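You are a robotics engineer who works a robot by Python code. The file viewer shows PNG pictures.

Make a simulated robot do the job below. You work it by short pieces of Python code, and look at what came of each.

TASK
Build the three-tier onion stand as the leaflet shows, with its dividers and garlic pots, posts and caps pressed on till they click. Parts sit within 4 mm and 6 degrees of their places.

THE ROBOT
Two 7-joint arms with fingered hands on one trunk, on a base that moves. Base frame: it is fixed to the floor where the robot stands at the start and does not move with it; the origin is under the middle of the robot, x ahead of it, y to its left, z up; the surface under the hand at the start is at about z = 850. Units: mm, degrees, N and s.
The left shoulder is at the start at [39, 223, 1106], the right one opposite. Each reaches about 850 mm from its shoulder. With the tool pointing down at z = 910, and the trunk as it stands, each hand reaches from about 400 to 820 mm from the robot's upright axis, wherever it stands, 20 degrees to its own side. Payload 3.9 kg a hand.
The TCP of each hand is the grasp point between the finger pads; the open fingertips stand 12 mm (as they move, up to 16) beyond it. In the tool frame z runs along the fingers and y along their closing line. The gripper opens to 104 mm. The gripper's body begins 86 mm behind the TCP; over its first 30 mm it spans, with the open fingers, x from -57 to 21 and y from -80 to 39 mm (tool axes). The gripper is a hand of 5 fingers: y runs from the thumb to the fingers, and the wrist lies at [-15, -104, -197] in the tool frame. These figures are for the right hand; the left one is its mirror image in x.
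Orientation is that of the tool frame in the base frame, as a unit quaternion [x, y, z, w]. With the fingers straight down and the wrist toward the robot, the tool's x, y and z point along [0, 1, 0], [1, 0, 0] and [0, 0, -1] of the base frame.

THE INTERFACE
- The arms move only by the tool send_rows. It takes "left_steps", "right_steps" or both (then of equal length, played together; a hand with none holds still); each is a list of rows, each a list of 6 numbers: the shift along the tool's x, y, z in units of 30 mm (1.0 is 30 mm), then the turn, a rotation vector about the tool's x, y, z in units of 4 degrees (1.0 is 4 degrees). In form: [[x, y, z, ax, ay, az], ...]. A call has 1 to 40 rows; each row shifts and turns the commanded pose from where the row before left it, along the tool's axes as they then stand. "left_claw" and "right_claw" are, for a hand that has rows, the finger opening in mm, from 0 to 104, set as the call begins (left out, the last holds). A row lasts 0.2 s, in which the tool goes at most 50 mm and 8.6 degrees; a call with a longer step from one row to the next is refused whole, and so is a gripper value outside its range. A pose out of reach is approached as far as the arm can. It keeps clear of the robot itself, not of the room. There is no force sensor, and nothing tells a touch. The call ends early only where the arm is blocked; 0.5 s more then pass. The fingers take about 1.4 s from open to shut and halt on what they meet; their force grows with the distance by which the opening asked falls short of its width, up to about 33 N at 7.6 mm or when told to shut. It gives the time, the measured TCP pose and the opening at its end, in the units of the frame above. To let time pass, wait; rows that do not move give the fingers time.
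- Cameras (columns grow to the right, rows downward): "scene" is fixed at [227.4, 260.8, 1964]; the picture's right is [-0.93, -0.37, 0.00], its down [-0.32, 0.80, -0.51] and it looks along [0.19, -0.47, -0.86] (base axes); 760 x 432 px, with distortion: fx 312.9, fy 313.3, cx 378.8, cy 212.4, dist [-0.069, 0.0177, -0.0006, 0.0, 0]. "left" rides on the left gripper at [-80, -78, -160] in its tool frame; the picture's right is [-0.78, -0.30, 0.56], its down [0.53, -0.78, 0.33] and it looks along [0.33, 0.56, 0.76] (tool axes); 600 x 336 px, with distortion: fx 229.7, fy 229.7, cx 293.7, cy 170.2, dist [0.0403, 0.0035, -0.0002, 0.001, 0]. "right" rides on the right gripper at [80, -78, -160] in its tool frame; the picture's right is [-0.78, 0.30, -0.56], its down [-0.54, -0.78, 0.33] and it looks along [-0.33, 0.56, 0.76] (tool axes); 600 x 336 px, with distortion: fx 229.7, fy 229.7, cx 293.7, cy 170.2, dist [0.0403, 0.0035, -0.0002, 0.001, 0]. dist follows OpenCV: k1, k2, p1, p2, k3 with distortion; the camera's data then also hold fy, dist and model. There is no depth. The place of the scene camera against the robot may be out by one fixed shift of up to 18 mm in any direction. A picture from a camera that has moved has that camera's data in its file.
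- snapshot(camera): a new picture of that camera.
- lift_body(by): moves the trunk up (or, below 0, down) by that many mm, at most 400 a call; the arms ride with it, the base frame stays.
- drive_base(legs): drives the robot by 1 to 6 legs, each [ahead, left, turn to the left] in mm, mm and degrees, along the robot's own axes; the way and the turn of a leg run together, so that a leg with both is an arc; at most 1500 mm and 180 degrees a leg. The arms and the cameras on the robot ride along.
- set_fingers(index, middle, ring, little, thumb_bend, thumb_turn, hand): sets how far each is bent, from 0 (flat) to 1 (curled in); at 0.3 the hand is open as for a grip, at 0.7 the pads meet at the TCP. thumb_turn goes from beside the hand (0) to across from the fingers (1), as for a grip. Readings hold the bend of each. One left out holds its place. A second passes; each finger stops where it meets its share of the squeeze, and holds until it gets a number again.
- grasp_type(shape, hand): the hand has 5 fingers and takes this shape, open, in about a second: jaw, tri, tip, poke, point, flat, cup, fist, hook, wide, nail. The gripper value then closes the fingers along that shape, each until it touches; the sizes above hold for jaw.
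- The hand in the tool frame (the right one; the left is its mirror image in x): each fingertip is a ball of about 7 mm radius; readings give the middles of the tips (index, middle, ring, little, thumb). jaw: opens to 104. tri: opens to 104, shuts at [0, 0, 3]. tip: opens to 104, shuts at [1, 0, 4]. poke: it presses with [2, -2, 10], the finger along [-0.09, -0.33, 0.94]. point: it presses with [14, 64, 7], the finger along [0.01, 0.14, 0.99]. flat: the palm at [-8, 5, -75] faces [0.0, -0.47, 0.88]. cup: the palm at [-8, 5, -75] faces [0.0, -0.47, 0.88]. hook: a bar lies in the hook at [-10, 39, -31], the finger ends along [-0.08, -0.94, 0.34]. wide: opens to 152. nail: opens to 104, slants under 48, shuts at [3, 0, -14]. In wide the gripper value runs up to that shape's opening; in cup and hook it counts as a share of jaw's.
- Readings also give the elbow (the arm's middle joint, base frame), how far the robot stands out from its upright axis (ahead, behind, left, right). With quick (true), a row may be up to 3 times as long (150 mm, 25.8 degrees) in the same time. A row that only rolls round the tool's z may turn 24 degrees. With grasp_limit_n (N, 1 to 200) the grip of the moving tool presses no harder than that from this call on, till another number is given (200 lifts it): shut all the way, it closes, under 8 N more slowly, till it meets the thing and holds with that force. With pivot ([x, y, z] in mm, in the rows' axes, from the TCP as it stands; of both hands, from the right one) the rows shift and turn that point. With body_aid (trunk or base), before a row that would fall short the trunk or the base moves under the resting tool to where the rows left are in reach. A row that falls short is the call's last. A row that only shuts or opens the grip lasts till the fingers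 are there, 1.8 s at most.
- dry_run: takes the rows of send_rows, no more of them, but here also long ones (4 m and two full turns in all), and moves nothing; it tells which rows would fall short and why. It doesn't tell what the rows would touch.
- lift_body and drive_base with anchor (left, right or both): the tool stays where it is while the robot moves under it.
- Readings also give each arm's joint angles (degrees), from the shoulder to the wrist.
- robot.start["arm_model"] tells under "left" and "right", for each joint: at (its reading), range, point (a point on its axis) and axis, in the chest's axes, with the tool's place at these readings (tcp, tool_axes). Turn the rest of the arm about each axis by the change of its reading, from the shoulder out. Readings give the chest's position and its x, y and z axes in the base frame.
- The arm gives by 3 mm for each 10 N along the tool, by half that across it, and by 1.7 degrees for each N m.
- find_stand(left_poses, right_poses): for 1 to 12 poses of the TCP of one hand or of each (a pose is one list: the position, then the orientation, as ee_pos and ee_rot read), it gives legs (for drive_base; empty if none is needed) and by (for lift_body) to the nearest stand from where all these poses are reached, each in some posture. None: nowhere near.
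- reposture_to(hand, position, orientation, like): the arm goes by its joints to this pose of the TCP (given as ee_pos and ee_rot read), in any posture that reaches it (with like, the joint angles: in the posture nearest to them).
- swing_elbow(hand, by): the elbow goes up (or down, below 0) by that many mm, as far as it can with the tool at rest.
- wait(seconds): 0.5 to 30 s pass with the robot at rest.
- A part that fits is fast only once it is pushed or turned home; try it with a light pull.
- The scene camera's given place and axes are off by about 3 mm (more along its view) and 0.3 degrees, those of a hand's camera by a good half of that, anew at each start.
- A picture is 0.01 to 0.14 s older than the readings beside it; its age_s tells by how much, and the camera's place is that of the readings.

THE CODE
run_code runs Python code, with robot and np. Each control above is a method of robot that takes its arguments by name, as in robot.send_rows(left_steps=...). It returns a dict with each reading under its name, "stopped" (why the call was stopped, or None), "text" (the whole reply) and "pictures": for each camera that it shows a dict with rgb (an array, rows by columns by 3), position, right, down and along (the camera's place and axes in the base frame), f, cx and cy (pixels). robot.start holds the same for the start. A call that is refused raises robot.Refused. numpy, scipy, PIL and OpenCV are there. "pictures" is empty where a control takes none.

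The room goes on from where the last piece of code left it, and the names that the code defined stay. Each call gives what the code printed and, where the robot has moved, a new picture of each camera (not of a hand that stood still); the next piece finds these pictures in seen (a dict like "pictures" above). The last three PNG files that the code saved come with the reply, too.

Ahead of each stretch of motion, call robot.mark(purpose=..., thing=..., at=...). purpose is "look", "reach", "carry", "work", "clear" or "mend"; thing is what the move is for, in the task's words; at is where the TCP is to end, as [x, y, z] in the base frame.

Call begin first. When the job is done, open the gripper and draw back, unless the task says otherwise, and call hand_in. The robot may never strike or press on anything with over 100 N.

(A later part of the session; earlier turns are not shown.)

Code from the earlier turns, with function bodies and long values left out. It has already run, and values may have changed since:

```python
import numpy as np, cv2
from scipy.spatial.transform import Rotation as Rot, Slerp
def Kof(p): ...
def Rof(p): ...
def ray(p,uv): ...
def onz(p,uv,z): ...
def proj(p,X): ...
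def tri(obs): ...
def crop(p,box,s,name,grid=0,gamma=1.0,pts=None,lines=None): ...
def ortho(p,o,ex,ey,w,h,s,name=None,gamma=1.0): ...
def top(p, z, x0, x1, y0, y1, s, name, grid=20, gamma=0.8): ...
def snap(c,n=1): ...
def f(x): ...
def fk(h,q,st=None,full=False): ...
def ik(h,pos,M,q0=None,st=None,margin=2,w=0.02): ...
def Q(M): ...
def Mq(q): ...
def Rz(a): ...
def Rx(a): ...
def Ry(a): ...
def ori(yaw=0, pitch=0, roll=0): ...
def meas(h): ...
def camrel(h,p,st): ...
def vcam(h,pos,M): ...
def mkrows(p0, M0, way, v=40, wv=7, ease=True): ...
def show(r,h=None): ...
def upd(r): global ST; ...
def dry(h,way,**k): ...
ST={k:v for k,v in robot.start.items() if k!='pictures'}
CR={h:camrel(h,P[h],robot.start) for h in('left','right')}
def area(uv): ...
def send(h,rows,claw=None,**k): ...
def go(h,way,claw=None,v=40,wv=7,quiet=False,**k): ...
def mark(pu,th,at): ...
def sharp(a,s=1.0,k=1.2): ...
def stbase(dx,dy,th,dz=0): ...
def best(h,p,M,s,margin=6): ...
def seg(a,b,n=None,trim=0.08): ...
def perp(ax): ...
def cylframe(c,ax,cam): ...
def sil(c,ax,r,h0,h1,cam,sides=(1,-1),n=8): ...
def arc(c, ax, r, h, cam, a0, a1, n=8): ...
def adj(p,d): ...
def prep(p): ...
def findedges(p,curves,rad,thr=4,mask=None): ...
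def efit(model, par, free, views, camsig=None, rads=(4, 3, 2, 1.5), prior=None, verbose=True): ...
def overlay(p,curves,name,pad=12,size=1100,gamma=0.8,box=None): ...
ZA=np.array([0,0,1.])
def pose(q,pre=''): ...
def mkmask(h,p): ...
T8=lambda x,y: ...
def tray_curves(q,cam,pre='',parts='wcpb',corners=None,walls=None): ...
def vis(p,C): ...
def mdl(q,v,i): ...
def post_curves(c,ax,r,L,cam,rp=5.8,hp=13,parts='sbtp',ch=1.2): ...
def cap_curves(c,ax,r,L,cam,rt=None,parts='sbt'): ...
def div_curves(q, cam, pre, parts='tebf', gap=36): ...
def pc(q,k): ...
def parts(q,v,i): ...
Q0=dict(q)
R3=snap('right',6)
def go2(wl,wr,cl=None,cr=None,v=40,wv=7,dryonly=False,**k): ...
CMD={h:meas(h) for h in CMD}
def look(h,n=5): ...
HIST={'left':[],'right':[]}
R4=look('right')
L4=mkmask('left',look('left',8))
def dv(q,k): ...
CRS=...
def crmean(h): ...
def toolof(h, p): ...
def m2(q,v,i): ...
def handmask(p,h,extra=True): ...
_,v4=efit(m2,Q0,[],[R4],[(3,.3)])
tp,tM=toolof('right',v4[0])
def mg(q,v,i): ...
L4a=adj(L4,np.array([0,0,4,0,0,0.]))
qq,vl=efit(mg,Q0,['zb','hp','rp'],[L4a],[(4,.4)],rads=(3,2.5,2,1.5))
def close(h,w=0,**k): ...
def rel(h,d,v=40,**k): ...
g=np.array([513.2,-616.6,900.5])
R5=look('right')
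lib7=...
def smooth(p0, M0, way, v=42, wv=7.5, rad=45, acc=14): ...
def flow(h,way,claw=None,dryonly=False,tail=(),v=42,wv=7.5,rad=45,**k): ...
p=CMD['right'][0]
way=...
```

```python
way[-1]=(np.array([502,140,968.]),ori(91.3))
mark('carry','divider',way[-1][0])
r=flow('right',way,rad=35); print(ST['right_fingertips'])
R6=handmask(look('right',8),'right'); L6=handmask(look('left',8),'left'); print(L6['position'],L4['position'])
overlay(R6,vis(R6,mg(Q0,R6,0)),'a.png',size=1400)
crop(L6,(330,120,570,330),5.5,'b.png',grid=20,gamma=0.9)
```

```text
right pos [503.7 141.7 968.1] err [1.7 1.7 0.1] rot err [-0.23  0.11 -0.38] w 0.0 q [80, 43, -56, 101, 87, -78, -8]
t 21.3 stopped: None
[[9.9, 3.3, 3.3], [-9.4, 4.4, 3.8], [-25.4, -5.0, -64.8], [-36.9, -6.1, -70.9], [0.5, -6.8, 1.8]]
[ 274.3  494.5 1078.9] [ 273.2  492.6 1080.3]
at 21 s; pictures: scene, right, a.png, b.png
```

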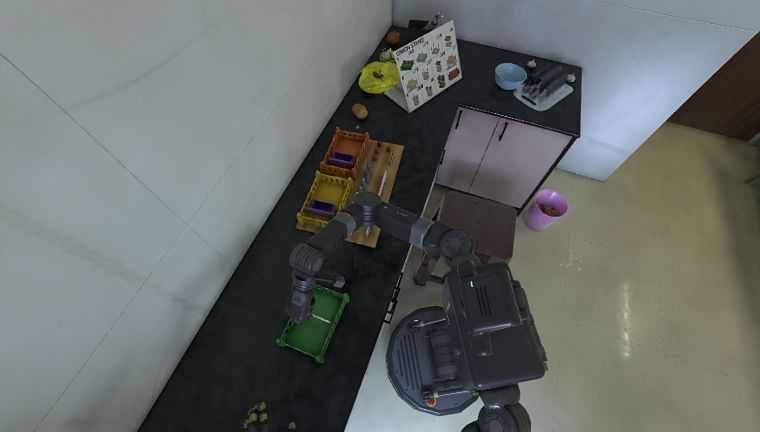

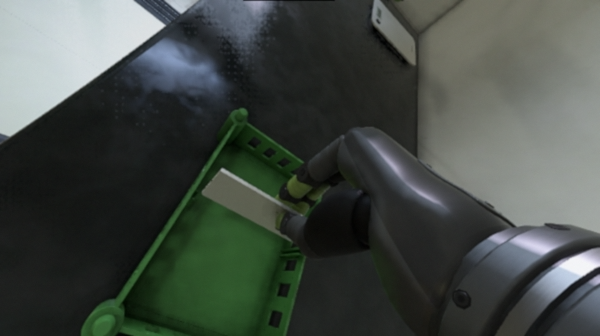

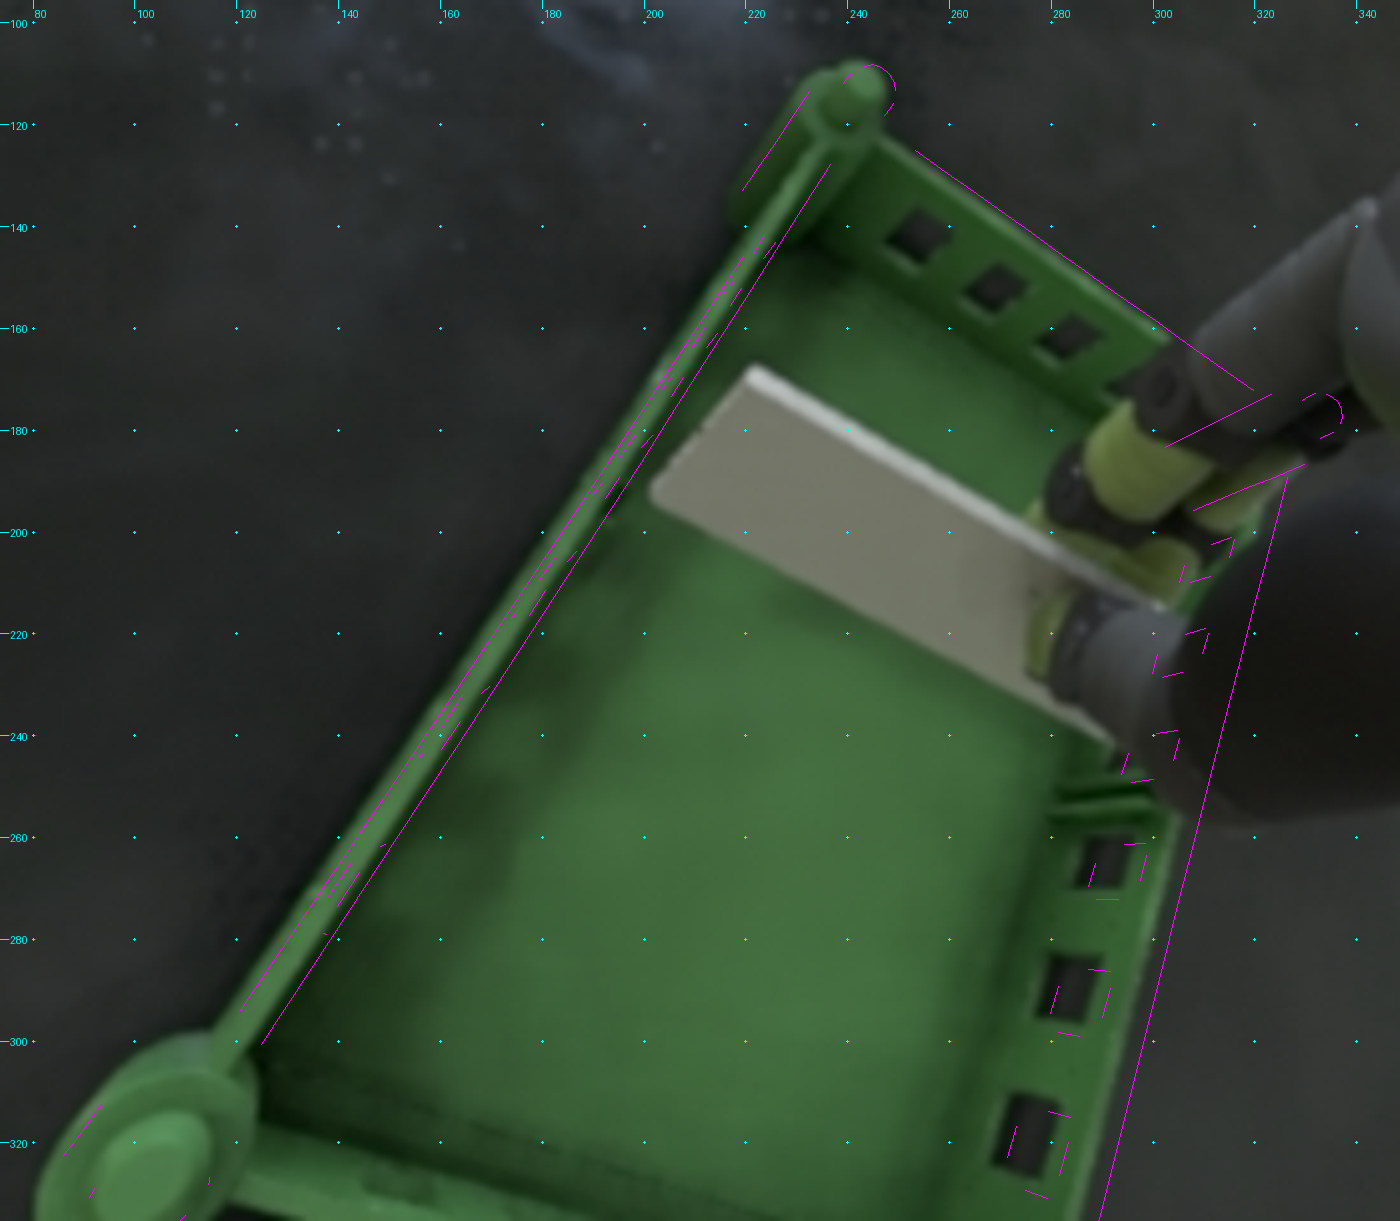

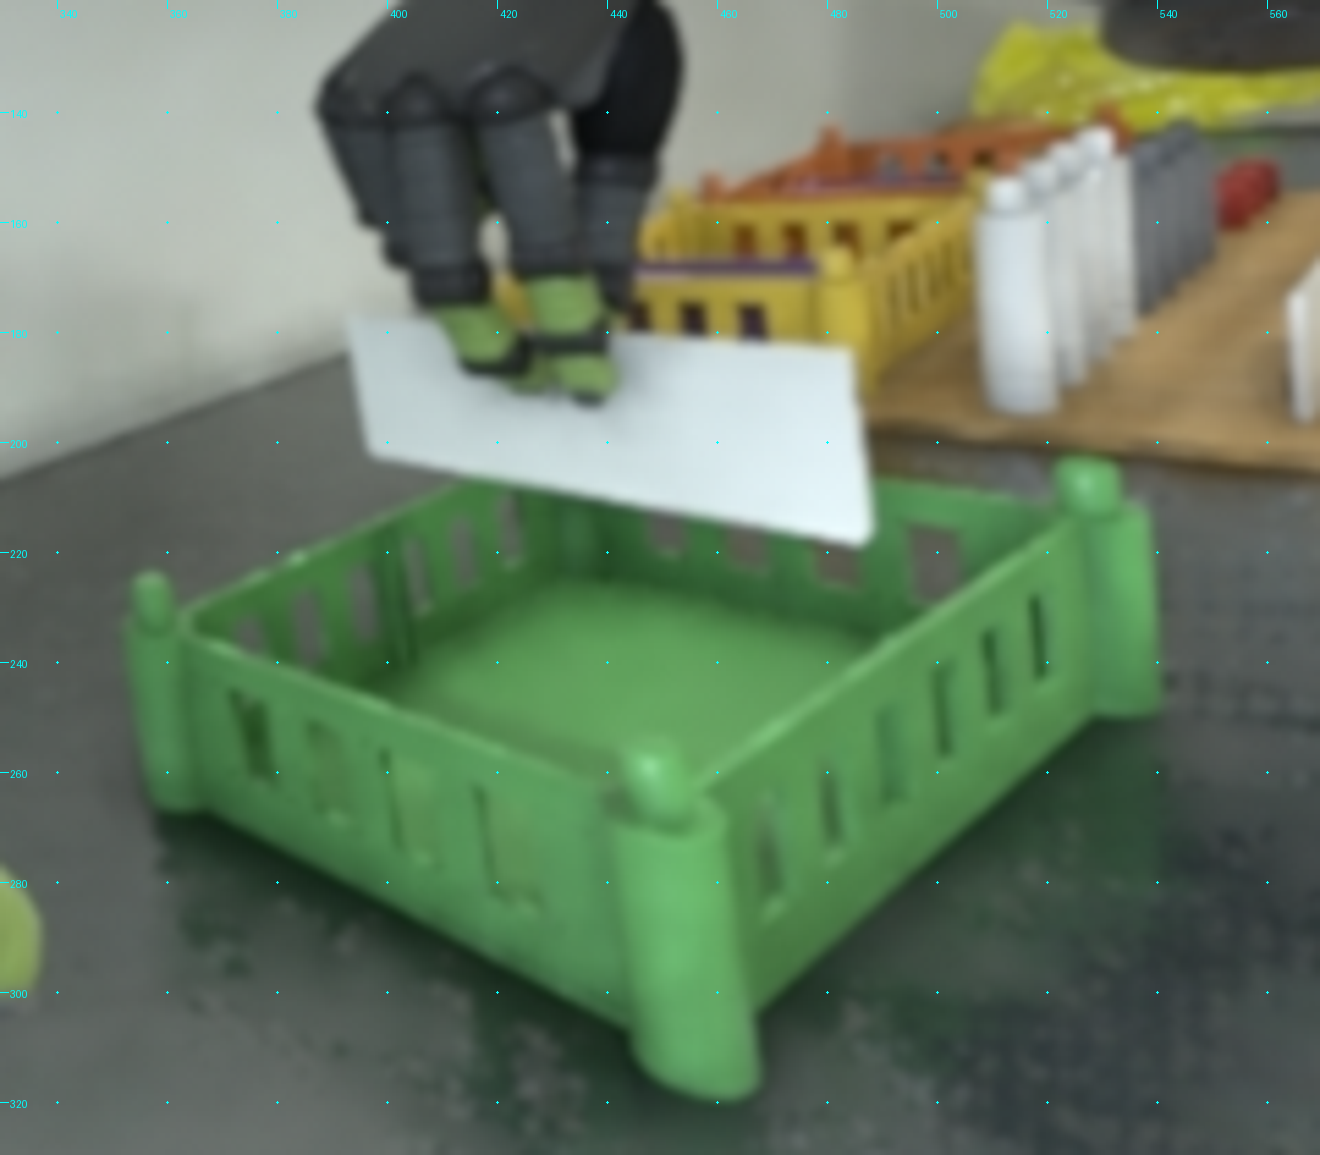

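```python
lib8=r'''
HID=np.array([0,0,1e5])
def tray_curves(q,cam,pre='',parts='wcpbo',corners=None,walls=None):
    o,R=pose(q,pre); c=R.T@(np.array(cam)-o); a,b=q['a'],q['b']; C=[]; hw=q['hw']; zb=q['zb']
    def hide(S):
        # hide points that lie behind a wall or the floor of this tray
        S=S.copy(); d=c-S; bad=np.zeros(len(S),bool)
        for ax,half,L in((0,a,b),(1,b,a)):
            for s in(-1,1):
                t=(s*half-S[:,ax])/(d[:,ax]+1e-9); X=S+t[:,None]*d
                bad|=(t>0)&(t<1)&(np.abs(S[:,ax]-s*half)>2.5)&(np.abs(X[:,1-ax])<L)&(X[:,2]<hw+1)&(X[:,2]>zb-1)
        for sx in(-1,1):
            for sy in(-1,1):
                cc=np.array([sx*a,sy*b]); t=((cc-S[:,:2])*d[:,:2]).sum(1)/(d[:,:2]**2).sum(1); X=S+t[:,None]*d
                bad|=(t>0)&(np.linalg.norm(S[:,:2]-cc,axis=1)>q['rc']+1)&(np.linalg.norm(X[:,:2]-cc,axis=1)<q['rc']+1)&(X[:,2]<q['hp'])&(X[:,2]>zb)
        return S,bad
    for k,(sx,sy) in enumerate(((-1,1),(1,1),(1,-1),(-1,-1))):   # NL, FL, FR, NR
        if corners is not None and k not in corners: continue
        cc=np.array([sx*a,sy*b,0.])
        if 'p' in parts:
            C.append((arc(cc,ZA,q['rp']-q.get('ch',0.7),q['hp'],c,110,250,6),False))
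            C+=[(S,False) for S in sil(cc,ZA,q['rp'],hw+7,q['hp']-3,c,n=3)]
        if 'c' in parts:
            for S in sil(cc,ZA,q['rc'],zb+4,hw-3,c,n=6):
                d=S[0]-cc; C.append((S,not(d[0]*sx>1.5 or d[1]*sy>1.5)))
        if 'f' in parts:
            S=arc(cc,ZA,q['rc'],q.get('zc',zb),c,-70,70,8); d=S-cc; C.append((S,~((d[:,0]*sx>2.5)|(d[:,1]*sy>2.5))))
    for k,(ax,s) in enumerate(((0,-1),(1,1),(0,1),(1,-1))):  # near, left, far, right
        if walls is not None and k not in walls: continue
        half,L=(a,b) if ax==0 else (b,a)
        out=s*(half+q['wo']); inn=s*(half+q['wo']-q['wt'])
        P3=(lambda u,t,z:[u,t,z]) if ax==0 else (lambda u,t,z:[t,u,z])
        facing=(c[ax]-out)*s>0
        back,front=(inn,out) if facing else (out,inn)
        if 'w' in parts: C.append((seg(P3(back,-L+16,hw),P3(back,L-16,hw),14,0),False))
        if 'b' in parts: C.append((seg(P3(out,-L+16,zb),P3(out,L-16,zb),10,0),not facing))
        if 'o' in parts:
            nw,wp,ww=(6,q['wp'],q['ww']) if ax==0 else (4,q['wp2'],q['ww2'])
            for i in range(nw):
                t0=(i-(nw-1)/2)*wp-ww/2; t1=t0+ww
                du=abs(c[ax]-out)+1e-6; sl=abs(c[1-ax]-t0)/du*q['wt']; sv=abs(c[2]-q['w1'])/du*q['wt']; bad=sl>ww*.55 or sv>13
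                up=c[2]>q['w1']
                C.append((seg(P3(front if up else back,t0,q['w1']),P3(front if up else back,t1,q['w1']),2,.35),bad))
                C.append((seg(P3(back,t0,q['w0']),P3(back,t1,q['w0']),2,.35),bad))
                for t,sg in((t0,-1),(t1,1)):
                    u=front if (c[1-ax]-t)*sg>0 else back
                    C.append((seg(P3(u,t,q['w0']+4),P3(u,t,q['w1']),2,.3),bad))
    allS=np.vstack([S for S,_ in C]); _,bad=hide(allS); out=[]; i=0
    for S,b_ in C:
        m=bad[i:i+len(S)]|b_; i+=len(S); out.append(Cv(S@R.T+o,m))
    return out
class Cv(np.ndarray):
    def __new__(cls,a,bad=None):
        o=np.asarray(a,float).view(cls); o.bad=np.zeros(len(a),bool)|(False if bad is None else bad); return o
_fe=findedges if '_fe' not in globals() else _fe
def findedges(p,curves,rad,thr=4,mask=None):
    T,N,W=_fe(p,[np.asarray(c) for c in curves],rad,thr,mask)
    bad=np.concatenate([getattr(c,'bad',np.zeros(len(c),bool)) for c in curves]); return T,N,W*~bad
def vis(p,C):
    out=[]
    for S in C:
        S2=np.asarray(S)[~getattr(S,'bad',np.zeros(len(S),bool))]
        if len(S2)>1:
            uv=proj(p,S2)
            if (uv>-30).all() and (uv<640).all(): out.append(S2)
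    return out
def addmask(p,X,grow=3):
    q=dict(p); m=(p['mask'].copy() if p.get('mask') is not None else np.zeros(p['rgb'].shape[:2],np.uint8))
    h=cv2.convexHull(np.round(proj(p,X)).astype(np.int32)); cv2.fillPoly(m,[h],1); cv2.polylines(m,[h],True,1,2*grow); q['mask']=m; return q
def boxpts(o,R,lo,hi): return np.array([(x,y,z) for x in(lo[0],hi[0]) for y in(lo[1],hi[1]) for z in(lo[2],hi[2])],float)@R.T+o
def rhand(pos,M,w=0):
    return [pos+np.array([(x,y,z) for x in(-18,18) for y in(-20-w,22+w) for z in(12,-30)]+[(x,y,-50) for x in(-50,22) for y in(-40,45)])@M.T,
            pos+np.array([(x,y,z) for x in(-58,24) for y in(-60,45) for z in(-45,-200)])@M.T]
'''
open('lib8.py','w').write(lib8); exec(lib8)
Q0.update(wp2=24,ww2=12,zb=4,zc=4,dt=3.5)
def mg(q,v,i): return tray_curves(q,v['position'],'g','wcpbof')
tp,tM=meas('right')
dq=dict(x=tp[0],y=tp[1]-2,z=tp[2]-38,yaw=91.3,rx=0,ry=0)
def dbox(q): return boxpts(*pose(q),(-2,-68,0),(2,68,49))
a=addmask(R6,dbox(dq),5); b=addmask(L6,dbox(dq),5)
for X in rhand(tp,tM): b=addmask(b,X)
a=adj(a,np.array([2.5,0,0,0,0,0])); b=adj(b,np.array([4.7,-6,3,-.15,.42,-.15]))
qq,(a2,b2)=efit(mg,Q0,['wp2','ww2','zb','zc','wt','wo','hp','rp','w0','w1','ww','wp'],[a,b],[(4,.4),(4,.4)],rads=(4,3,2,1.5,1.2))
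overlay(a2,vis(a2,mg(qq,a2,0)),'a.png',size=1400); overlay(b2,vis(b2,mg(qq,b2,0)),'b.png',size=1400)
print(a2['position']-R6['position'],b2['position']-L6['position'])
```

```text
wp2=24.42(0.16) ww2=12.59(0.38) zb=3.44(0.38) zc=3.91(0.31) wt=3.14(0.21) wo=1.35(0.16) hp=72.85(0.31) rp=5.32(0.12) w0=20.19(0.31) w1=47.64(0.35) ww=14.11(0.34) wp=27.08(0.11)
  med res [(0.15, 128), (0.2, 216)] cam [[-0.69, 1.26, 3.77, -0.44, 0.05, -0.27], [1.2, 2.22, -0.06, -0.02, 0.0, -0.16]]
[1.81 1.26 3.77] [ 5.9  -3.78  2.94]
at 21 s; pictures: a.png, b.png
```

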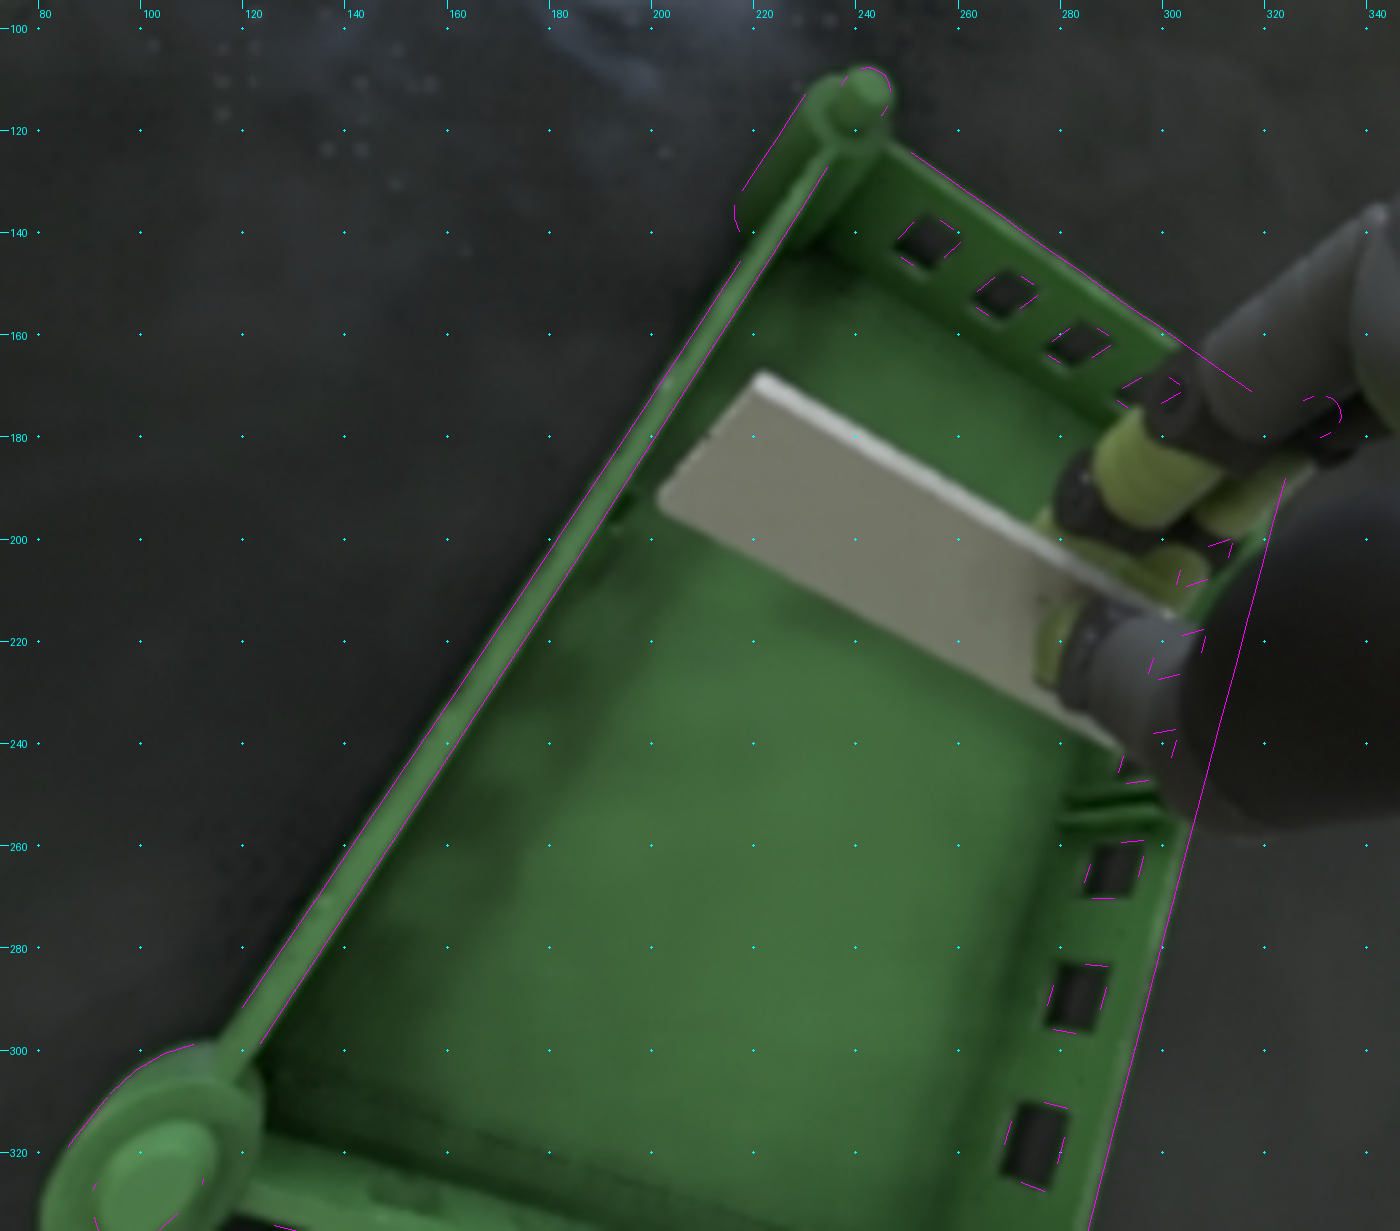

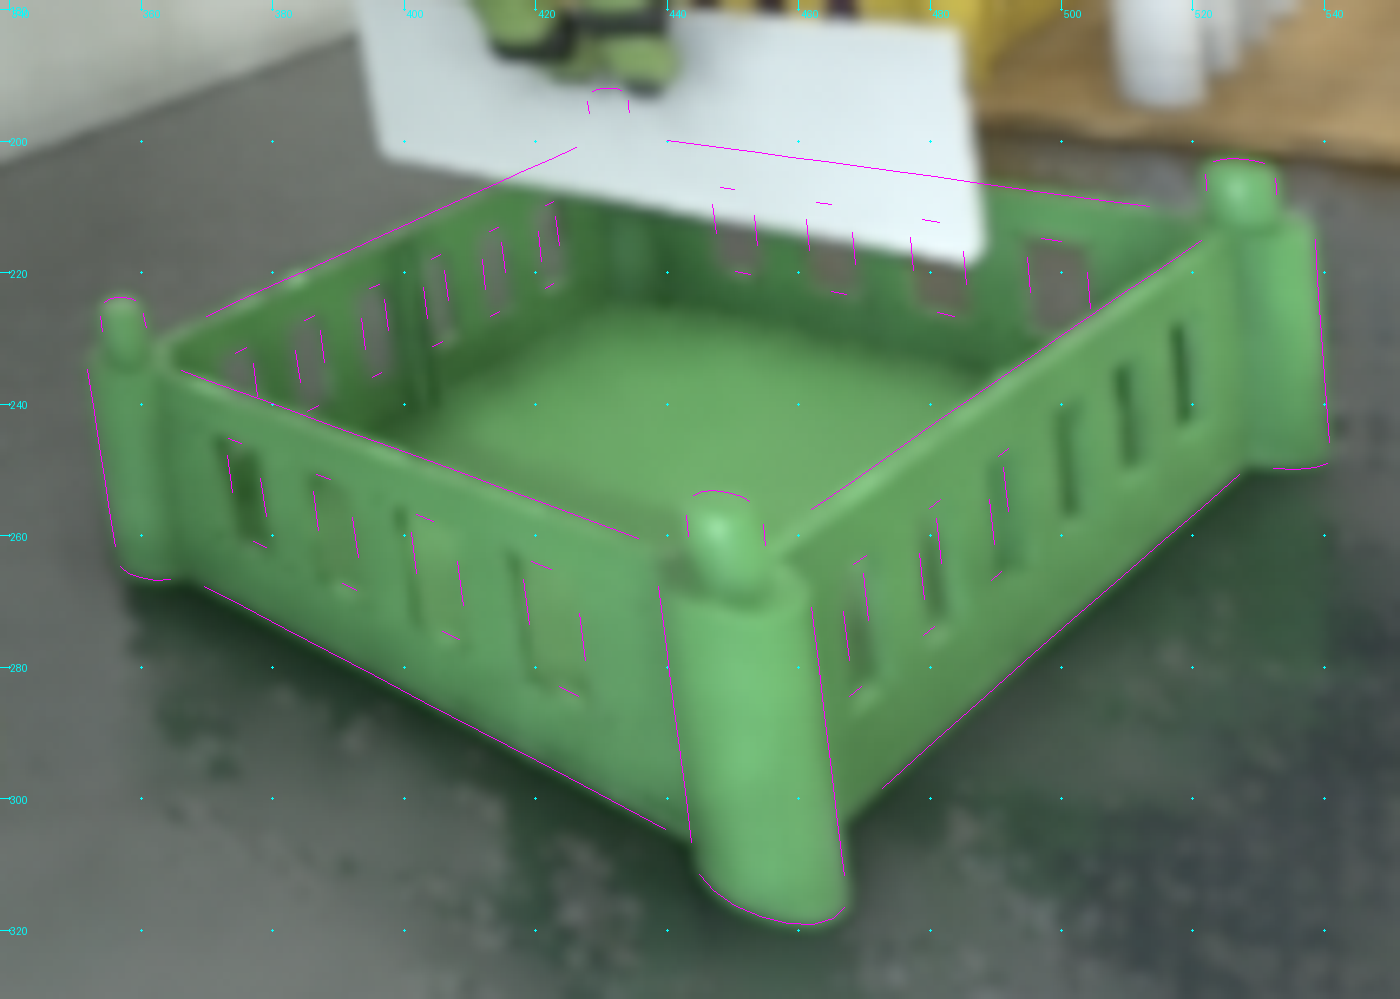

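```python
for k in ['wp2','ww2','zb','zc','wt','wo','hp','rp','w0','w1','ww','wp']: Q0[k]=qq[k]
Q0.update(wt=3,wo=1.5)
def md(q,v,i):
    C=div_curves(q,v['position'],'d_',gap=0)
    if i==0:
        o,R=pose(q,'d_'); c=R.T@(v['position']-o); s=np.sign(c[0])
        C.append(seg([s*q['dt']/2,q['dl']/2,q['dh']],[s*q['dt']/2,10,q['dh']],8)@R.T+o)
    return C
def remask(v,src,extra=()):
    v=dict(v); v['mask']=src.get('mask')
    for X in extra: v=addmask(v,X)
    return v
tp,tM=toolof('right',a2); print('tool vis',tp)
a3=remask(a2,R6); b3=remask(b2,L6,rhand(tp,tM))
dq=dict(Q0,d_x=tp[0],d_y=tp[1]-3,d_z=tp[2]-40,d_yaw=91.3,d_rx=0,d_ry=0)
dq,_=efit(md,dq,['d_x','d_y','d_z','d_yaw','d_rx','d_ry','dl','dh','dt'],[a3,b3],rads=(5,4,3,2,1.5))
overlay(a3,md(dq,a3,0),'a.png',box=(170,150,330,280)); overlay(b3,md(dq,b3,1),'b.png')
o,R=pose(dq,'d_'); go_,gR=pose(Q0,'g')
print('corners in tray frame',(np.array([(0,e*dq['dl']/2,h) for h in(0,dq['dh']) for e in(1,-1)])@R.T+o-go_)@gR)
```

```text
tool vis [503.19 140.21 971.63]
d_x=506.48(0.39) d_y=134.17(0.25) d_z=930.50(0.26) d_yaw=91.48(0.31) d_rx=-0.41(0.28) d_ry=6.69(0.36) dl=137.60(0.76) dh=52.75(0.48) dt=0.01(0.28)
  med res [(0.06, 24), (0.12, 29)] cam []
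corners in tray frame [[-64.22  -4.46  78.5 ]
 [ 73.38  -3.96  79.49]
 [-64.61   1.69 130.89]
 [ 72.98   2.18 131.88]]
at 21 s; pictures: a.png, b.png
```

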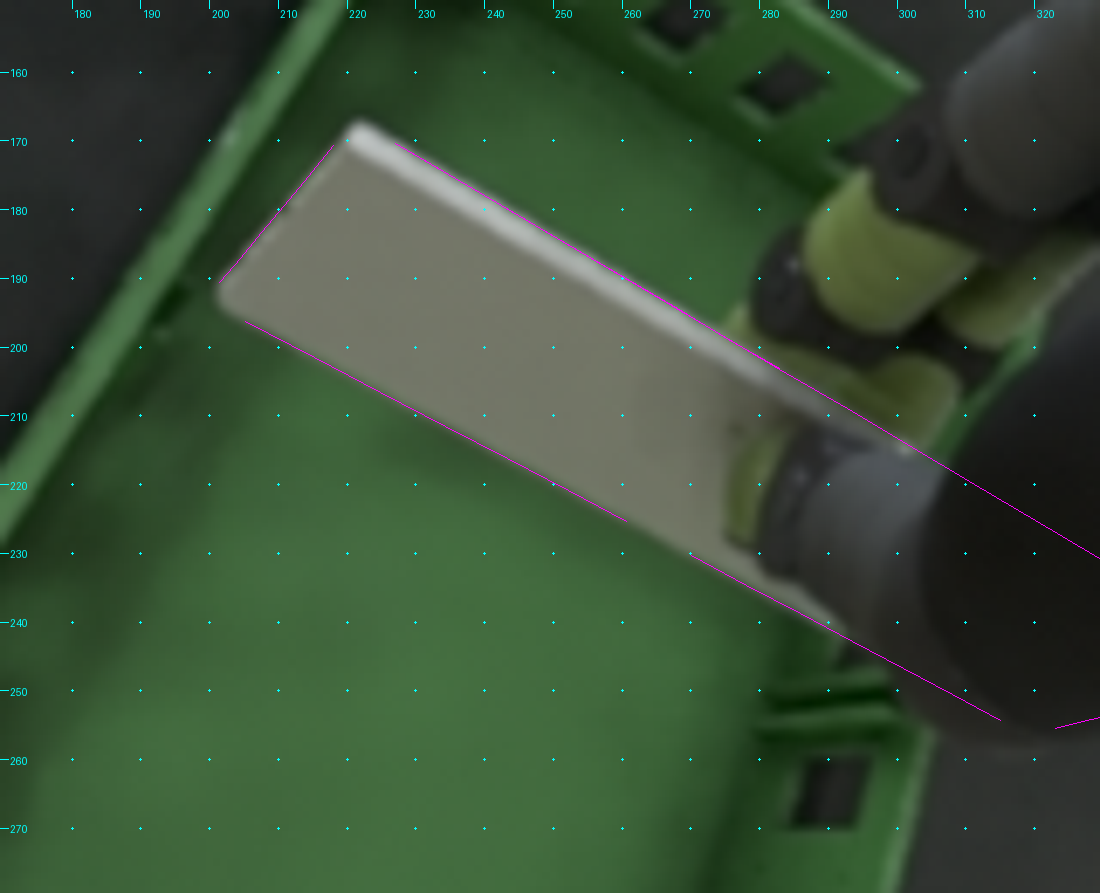

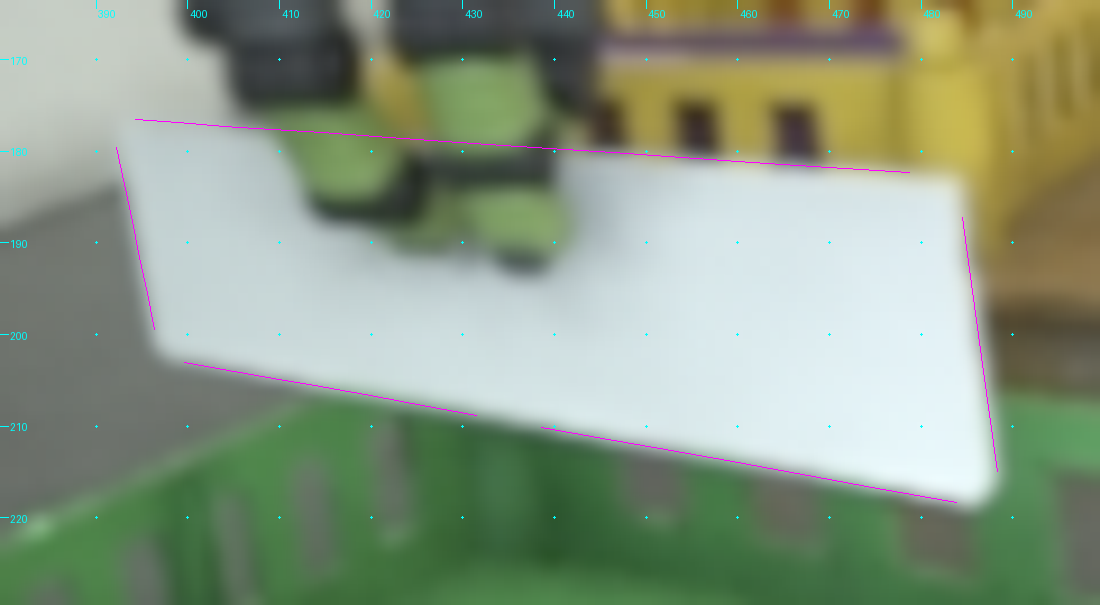

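```python
def div_curves(q,cam,pre,parts='teb',gap=36):
    o,R=pose(q,pre); c=R.T@(np.array(cam)-o); s=1 if c[0]>0 else -1; t=q['dt']/2; l=q['dl']/2; h=q['dh']; C=[]
    if 't' in parts: C.append(seg([-s*t,-l,h],[-s*t,l,h],28,.03))
    if 'e' in parts:
        for e in(-1,1):
            u=-s*t if (c[1]-e*l)*e>0 else s*t
            C.append(seg([u,e*l,0],[u,e*l,h],10,.12))
    if 'b' in parts: C+=[seg([s*t,-l,0],[s*t,-gap,0],14,.08),seg([s*t,gap,0],[s*t,l,0],14,.08)]
    return [S@R.T+o for S in C]
def md(q,v,i): return div_curves(q,v['position'],'d_',gap=-4)
dq.update(dt=3,dl=135.4,dh=49)
d1,_=efit(md,dq,['d_x','d_y','d_z','d_yaw','d_rx','d_ry','dl','dh'],[a3,b3],rads=(3,2,1.5))
d2,_=efit(md,dq,['d_x','d_y','d_z','d_yaw','d_rx','d_ry'],[a3,b3],rads=(3,2,1.5))
def dcorn(dq,tq,pre):
    o,R=pose(dq,'d_'); go_,gR=pose(tq,pre)
    return (np.array([(0,e*dq['dl']/2,h) for h in(0,dq['dh']) for e in(1,-1)])@R.T+o-go_)@gR
print(dcorn(d1,Q0,'g'),dcorn(d2,Q0,'g'))
overlay(a3,md(d1,a3,0),'a.png',box=(170,150,330,280)); overlay(b3,md(d1,b3,1),'b.png')
go_,gR=pose(Q0,'g')
ribs=[np.array([(s*68.5,y,z) for z in (7,59)])@gR.T+go_ for s in (-1,1) for y in (-2,2)]+[np.array([(s*x,y,59) for x in (64,68.5)])@gR.T+go_ for s in (-1,1) for y in (-2,2)]
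crop(a2,(180,175,320,275),10,'c.png',grid=10,gamma=0.6,lines=ribs)
```

```text
d_x=505.99(0.28) d_y=135.16(0.17) d_z=931.65(0.16) d_yaw=91.39(0.25) d_rx=-0.38(0.22) d_ry=4.66(0.30) dl=136.19(0.55) dh=50.40(0.34)
  med res [(0.05, 34), (0.1, 54)] cam []
d_x=505.56(0.14) d_y=135.21(0.14) d_z=931.75(0.16) d_yaw=91.59(0.19) d_rx=-0.23(0.22) d_ry=5.62(0.25)
  med res [(0.06, 34), (0.15, 54)] cam []
[[-63.98  -3.31  79.7 ]
 [ 72.21  -3.09  80.61]
 [-64.32   0.79 129.94]
 [ 71.87   1.01 130.84]] [[-64.02  -3.49  79.98]
 [ 71.38  -2.81  80.52]
 [-64.23   1.31 128.75]
 [ 71.16   1.99 129.29]]
at 21 s; pictures: a.png, b.png, c.png
```

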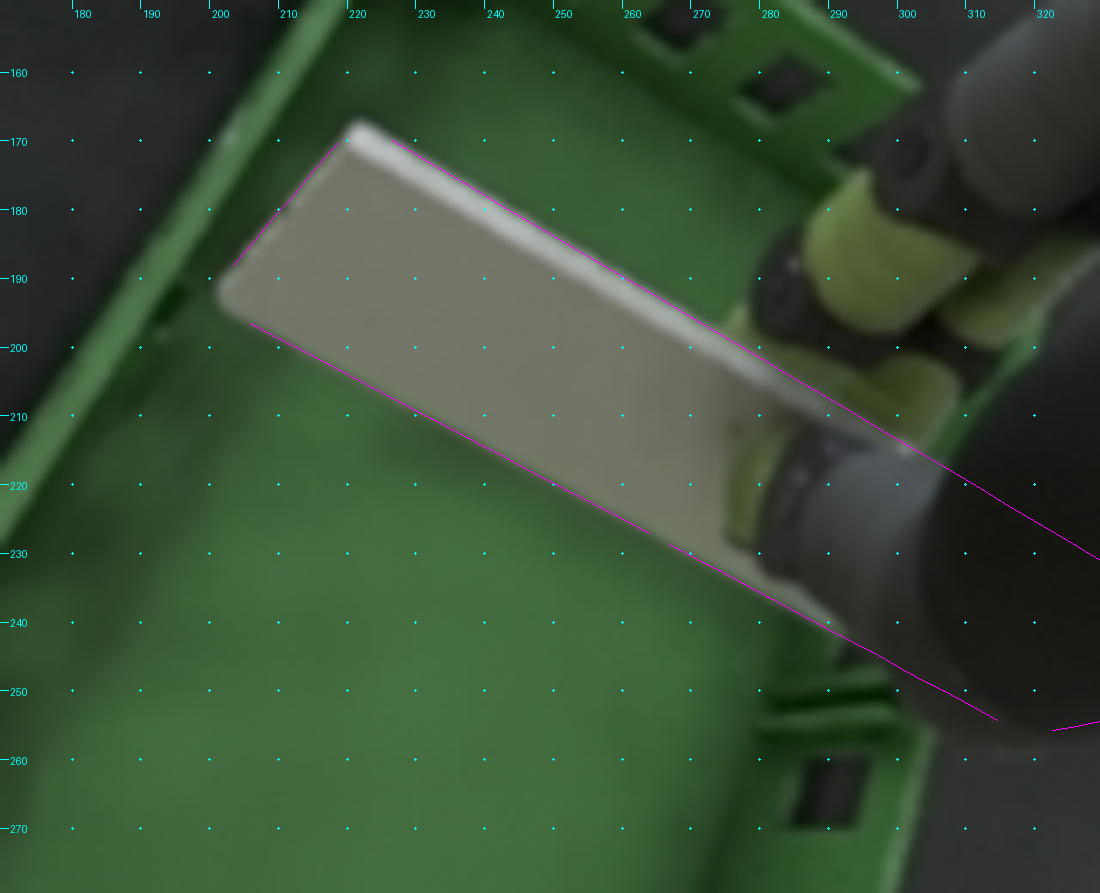

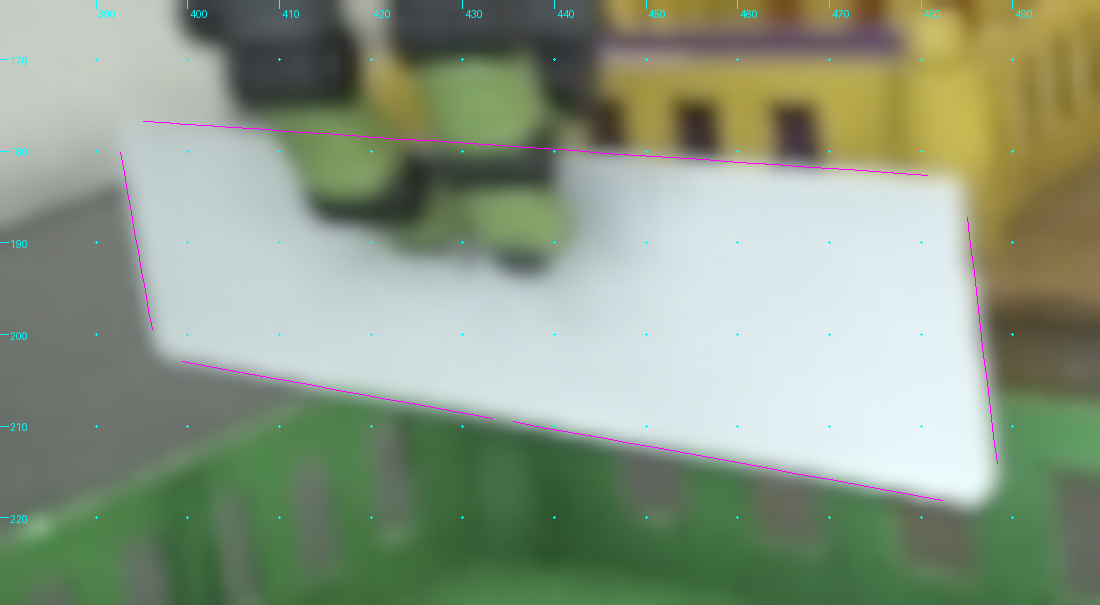

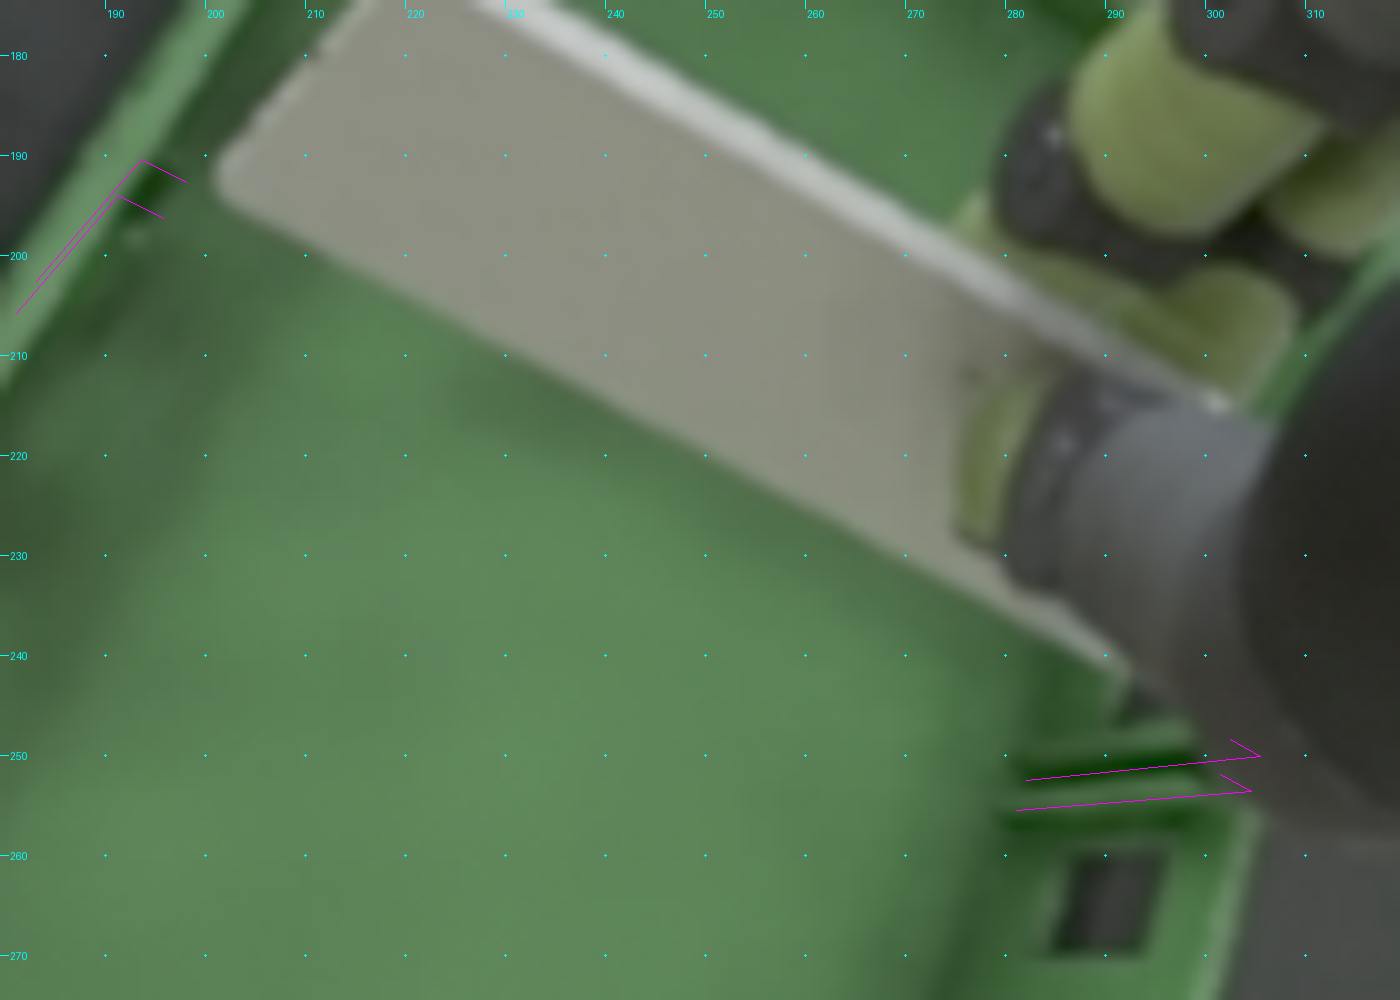

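```python
def retarget(h,tool_vis,cur,des):
    (o,R),(o2,R2)=cur,des; dR=R2@R.T
    return CMD[h][0]+(o2+dR@(tool_vis-o)-tool_vis), dR@CMD[h][1]
dm={k:(d1[k]+d2[k])/2 for k in d1}
go_,gR=pose(Q0,'g')
des=(go_+gR@[0,0,62],gR@Rz(90))
p1,M1=retarget('right',tp,pose(dm,'d_'),des); print(p1-CMD['right'][0])
mark('carry','divider',p1)
go('right',[(p1,M1)],v=7,wv=2)
def divmeas(tq,pre,guess,pa,pb,show=True,fitdims=False,extraR=(),extraL=()):
    # pa,pb: previous registered views (start values)
    R_=handmask(look('right',6),'right'); L_=handmask(look('left',6),'left')
    dq=dict(tq,dl=135.8,dh=49.7,dt=3); o,R=guess; yaw,ry,rx=Rot.from_matrix(R).as_euler('ZYX',degrees=True)
    dq.update(d_x=o[0],d_y=o[1],d_z=o[2],d_yaw=yaw,d_ry=ry,d_rx=rx)
    B=boxpts(o,R,(-2,-68,0),(2,68,49))
    a=adj(R_,pa); tp,tM=toolof('right',a)
    b=dict(L_); b.update({k:pb[k] for k in('position','right','down','along')})
    am=addmask(a,B,3); bm=addmask(b,B,3)
    for X in rhand(tp,tM): bm=addmask(bm,X)
    mt=lambda q,v,i: tray_curves(q,v['position'],pre,'wcpbof')
    _,(a2,b2)=efit(mt,tq,[],[am,bm],[(4,.4),(3,.3)],rads=(4,3,2,1.5,1.2))
    tp,tM=toolof('right',a2)
    a3=remask(a2,R_,extraR); b3=remask(b2,L_,list(rhand(tp,tM))+list(extraL))
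    d,_=efit(md,dq,['d_x','d_y','d_z','d_yaw','d_rx','d_ry'],[a3,b3],rads=(4,3,2,1.5))
    print('tool vis',tp,'read',meas('right')[0]); print(dcorn(d,tq,pre))
    overlay(a3,md(d,a3,0)+vis(a3,mt(tq,a3,0)),'a.png',box=(150,120,350,300)); overlay(b3,md(d,b3,1)+vis(b3,mt(tq,b3,0)),'b.png',size=1200)
    return d,a3,b3,tp
d,a3,b3,tp=divmeas(Q0,'g',des,np.array([1.5,1,3.5,-.3,0,-.2]),b2)
```

```text
[ -3.66  -0.5  -17.9 ]
right pos [498.8 140.6 950.7] err [0.46 1.1  0.6 ] rot err [-0.1   0.2  -0.08] w 0.0 q [75, 47, -56, 104, 88, -70, -9]
t 22.2 stopped: None

  med res [(0.15, 99), (0.2, 203)] cam [[-2.61, -0.07, 1.9, -0.08, -0.02, -0.11], [-0.98, -0.43, 0.7, 0.11, -0.06, 0.08]]
d_x=501.33(0.13) d_y=137.56(0.14) d_z=912.60(0.15) d_yaw=91.74(0.19) d_rx=-0.13(0.21) d_ry=0.19(0.25)
  med res [(0.08, 34), (0.13, 54)] cam []
tool vis [498.9  138.56 953.48] read [498.8 140.6 950.7]
[[-68.39  -1.2   60.94]
 [ 67.41  -0.2   61.26]
 [-68.5   -1.03 110.64]
 [ 67.29  -0.04 110.96]]
at 22 s; pictures: scene, right, a.png, b.png
```

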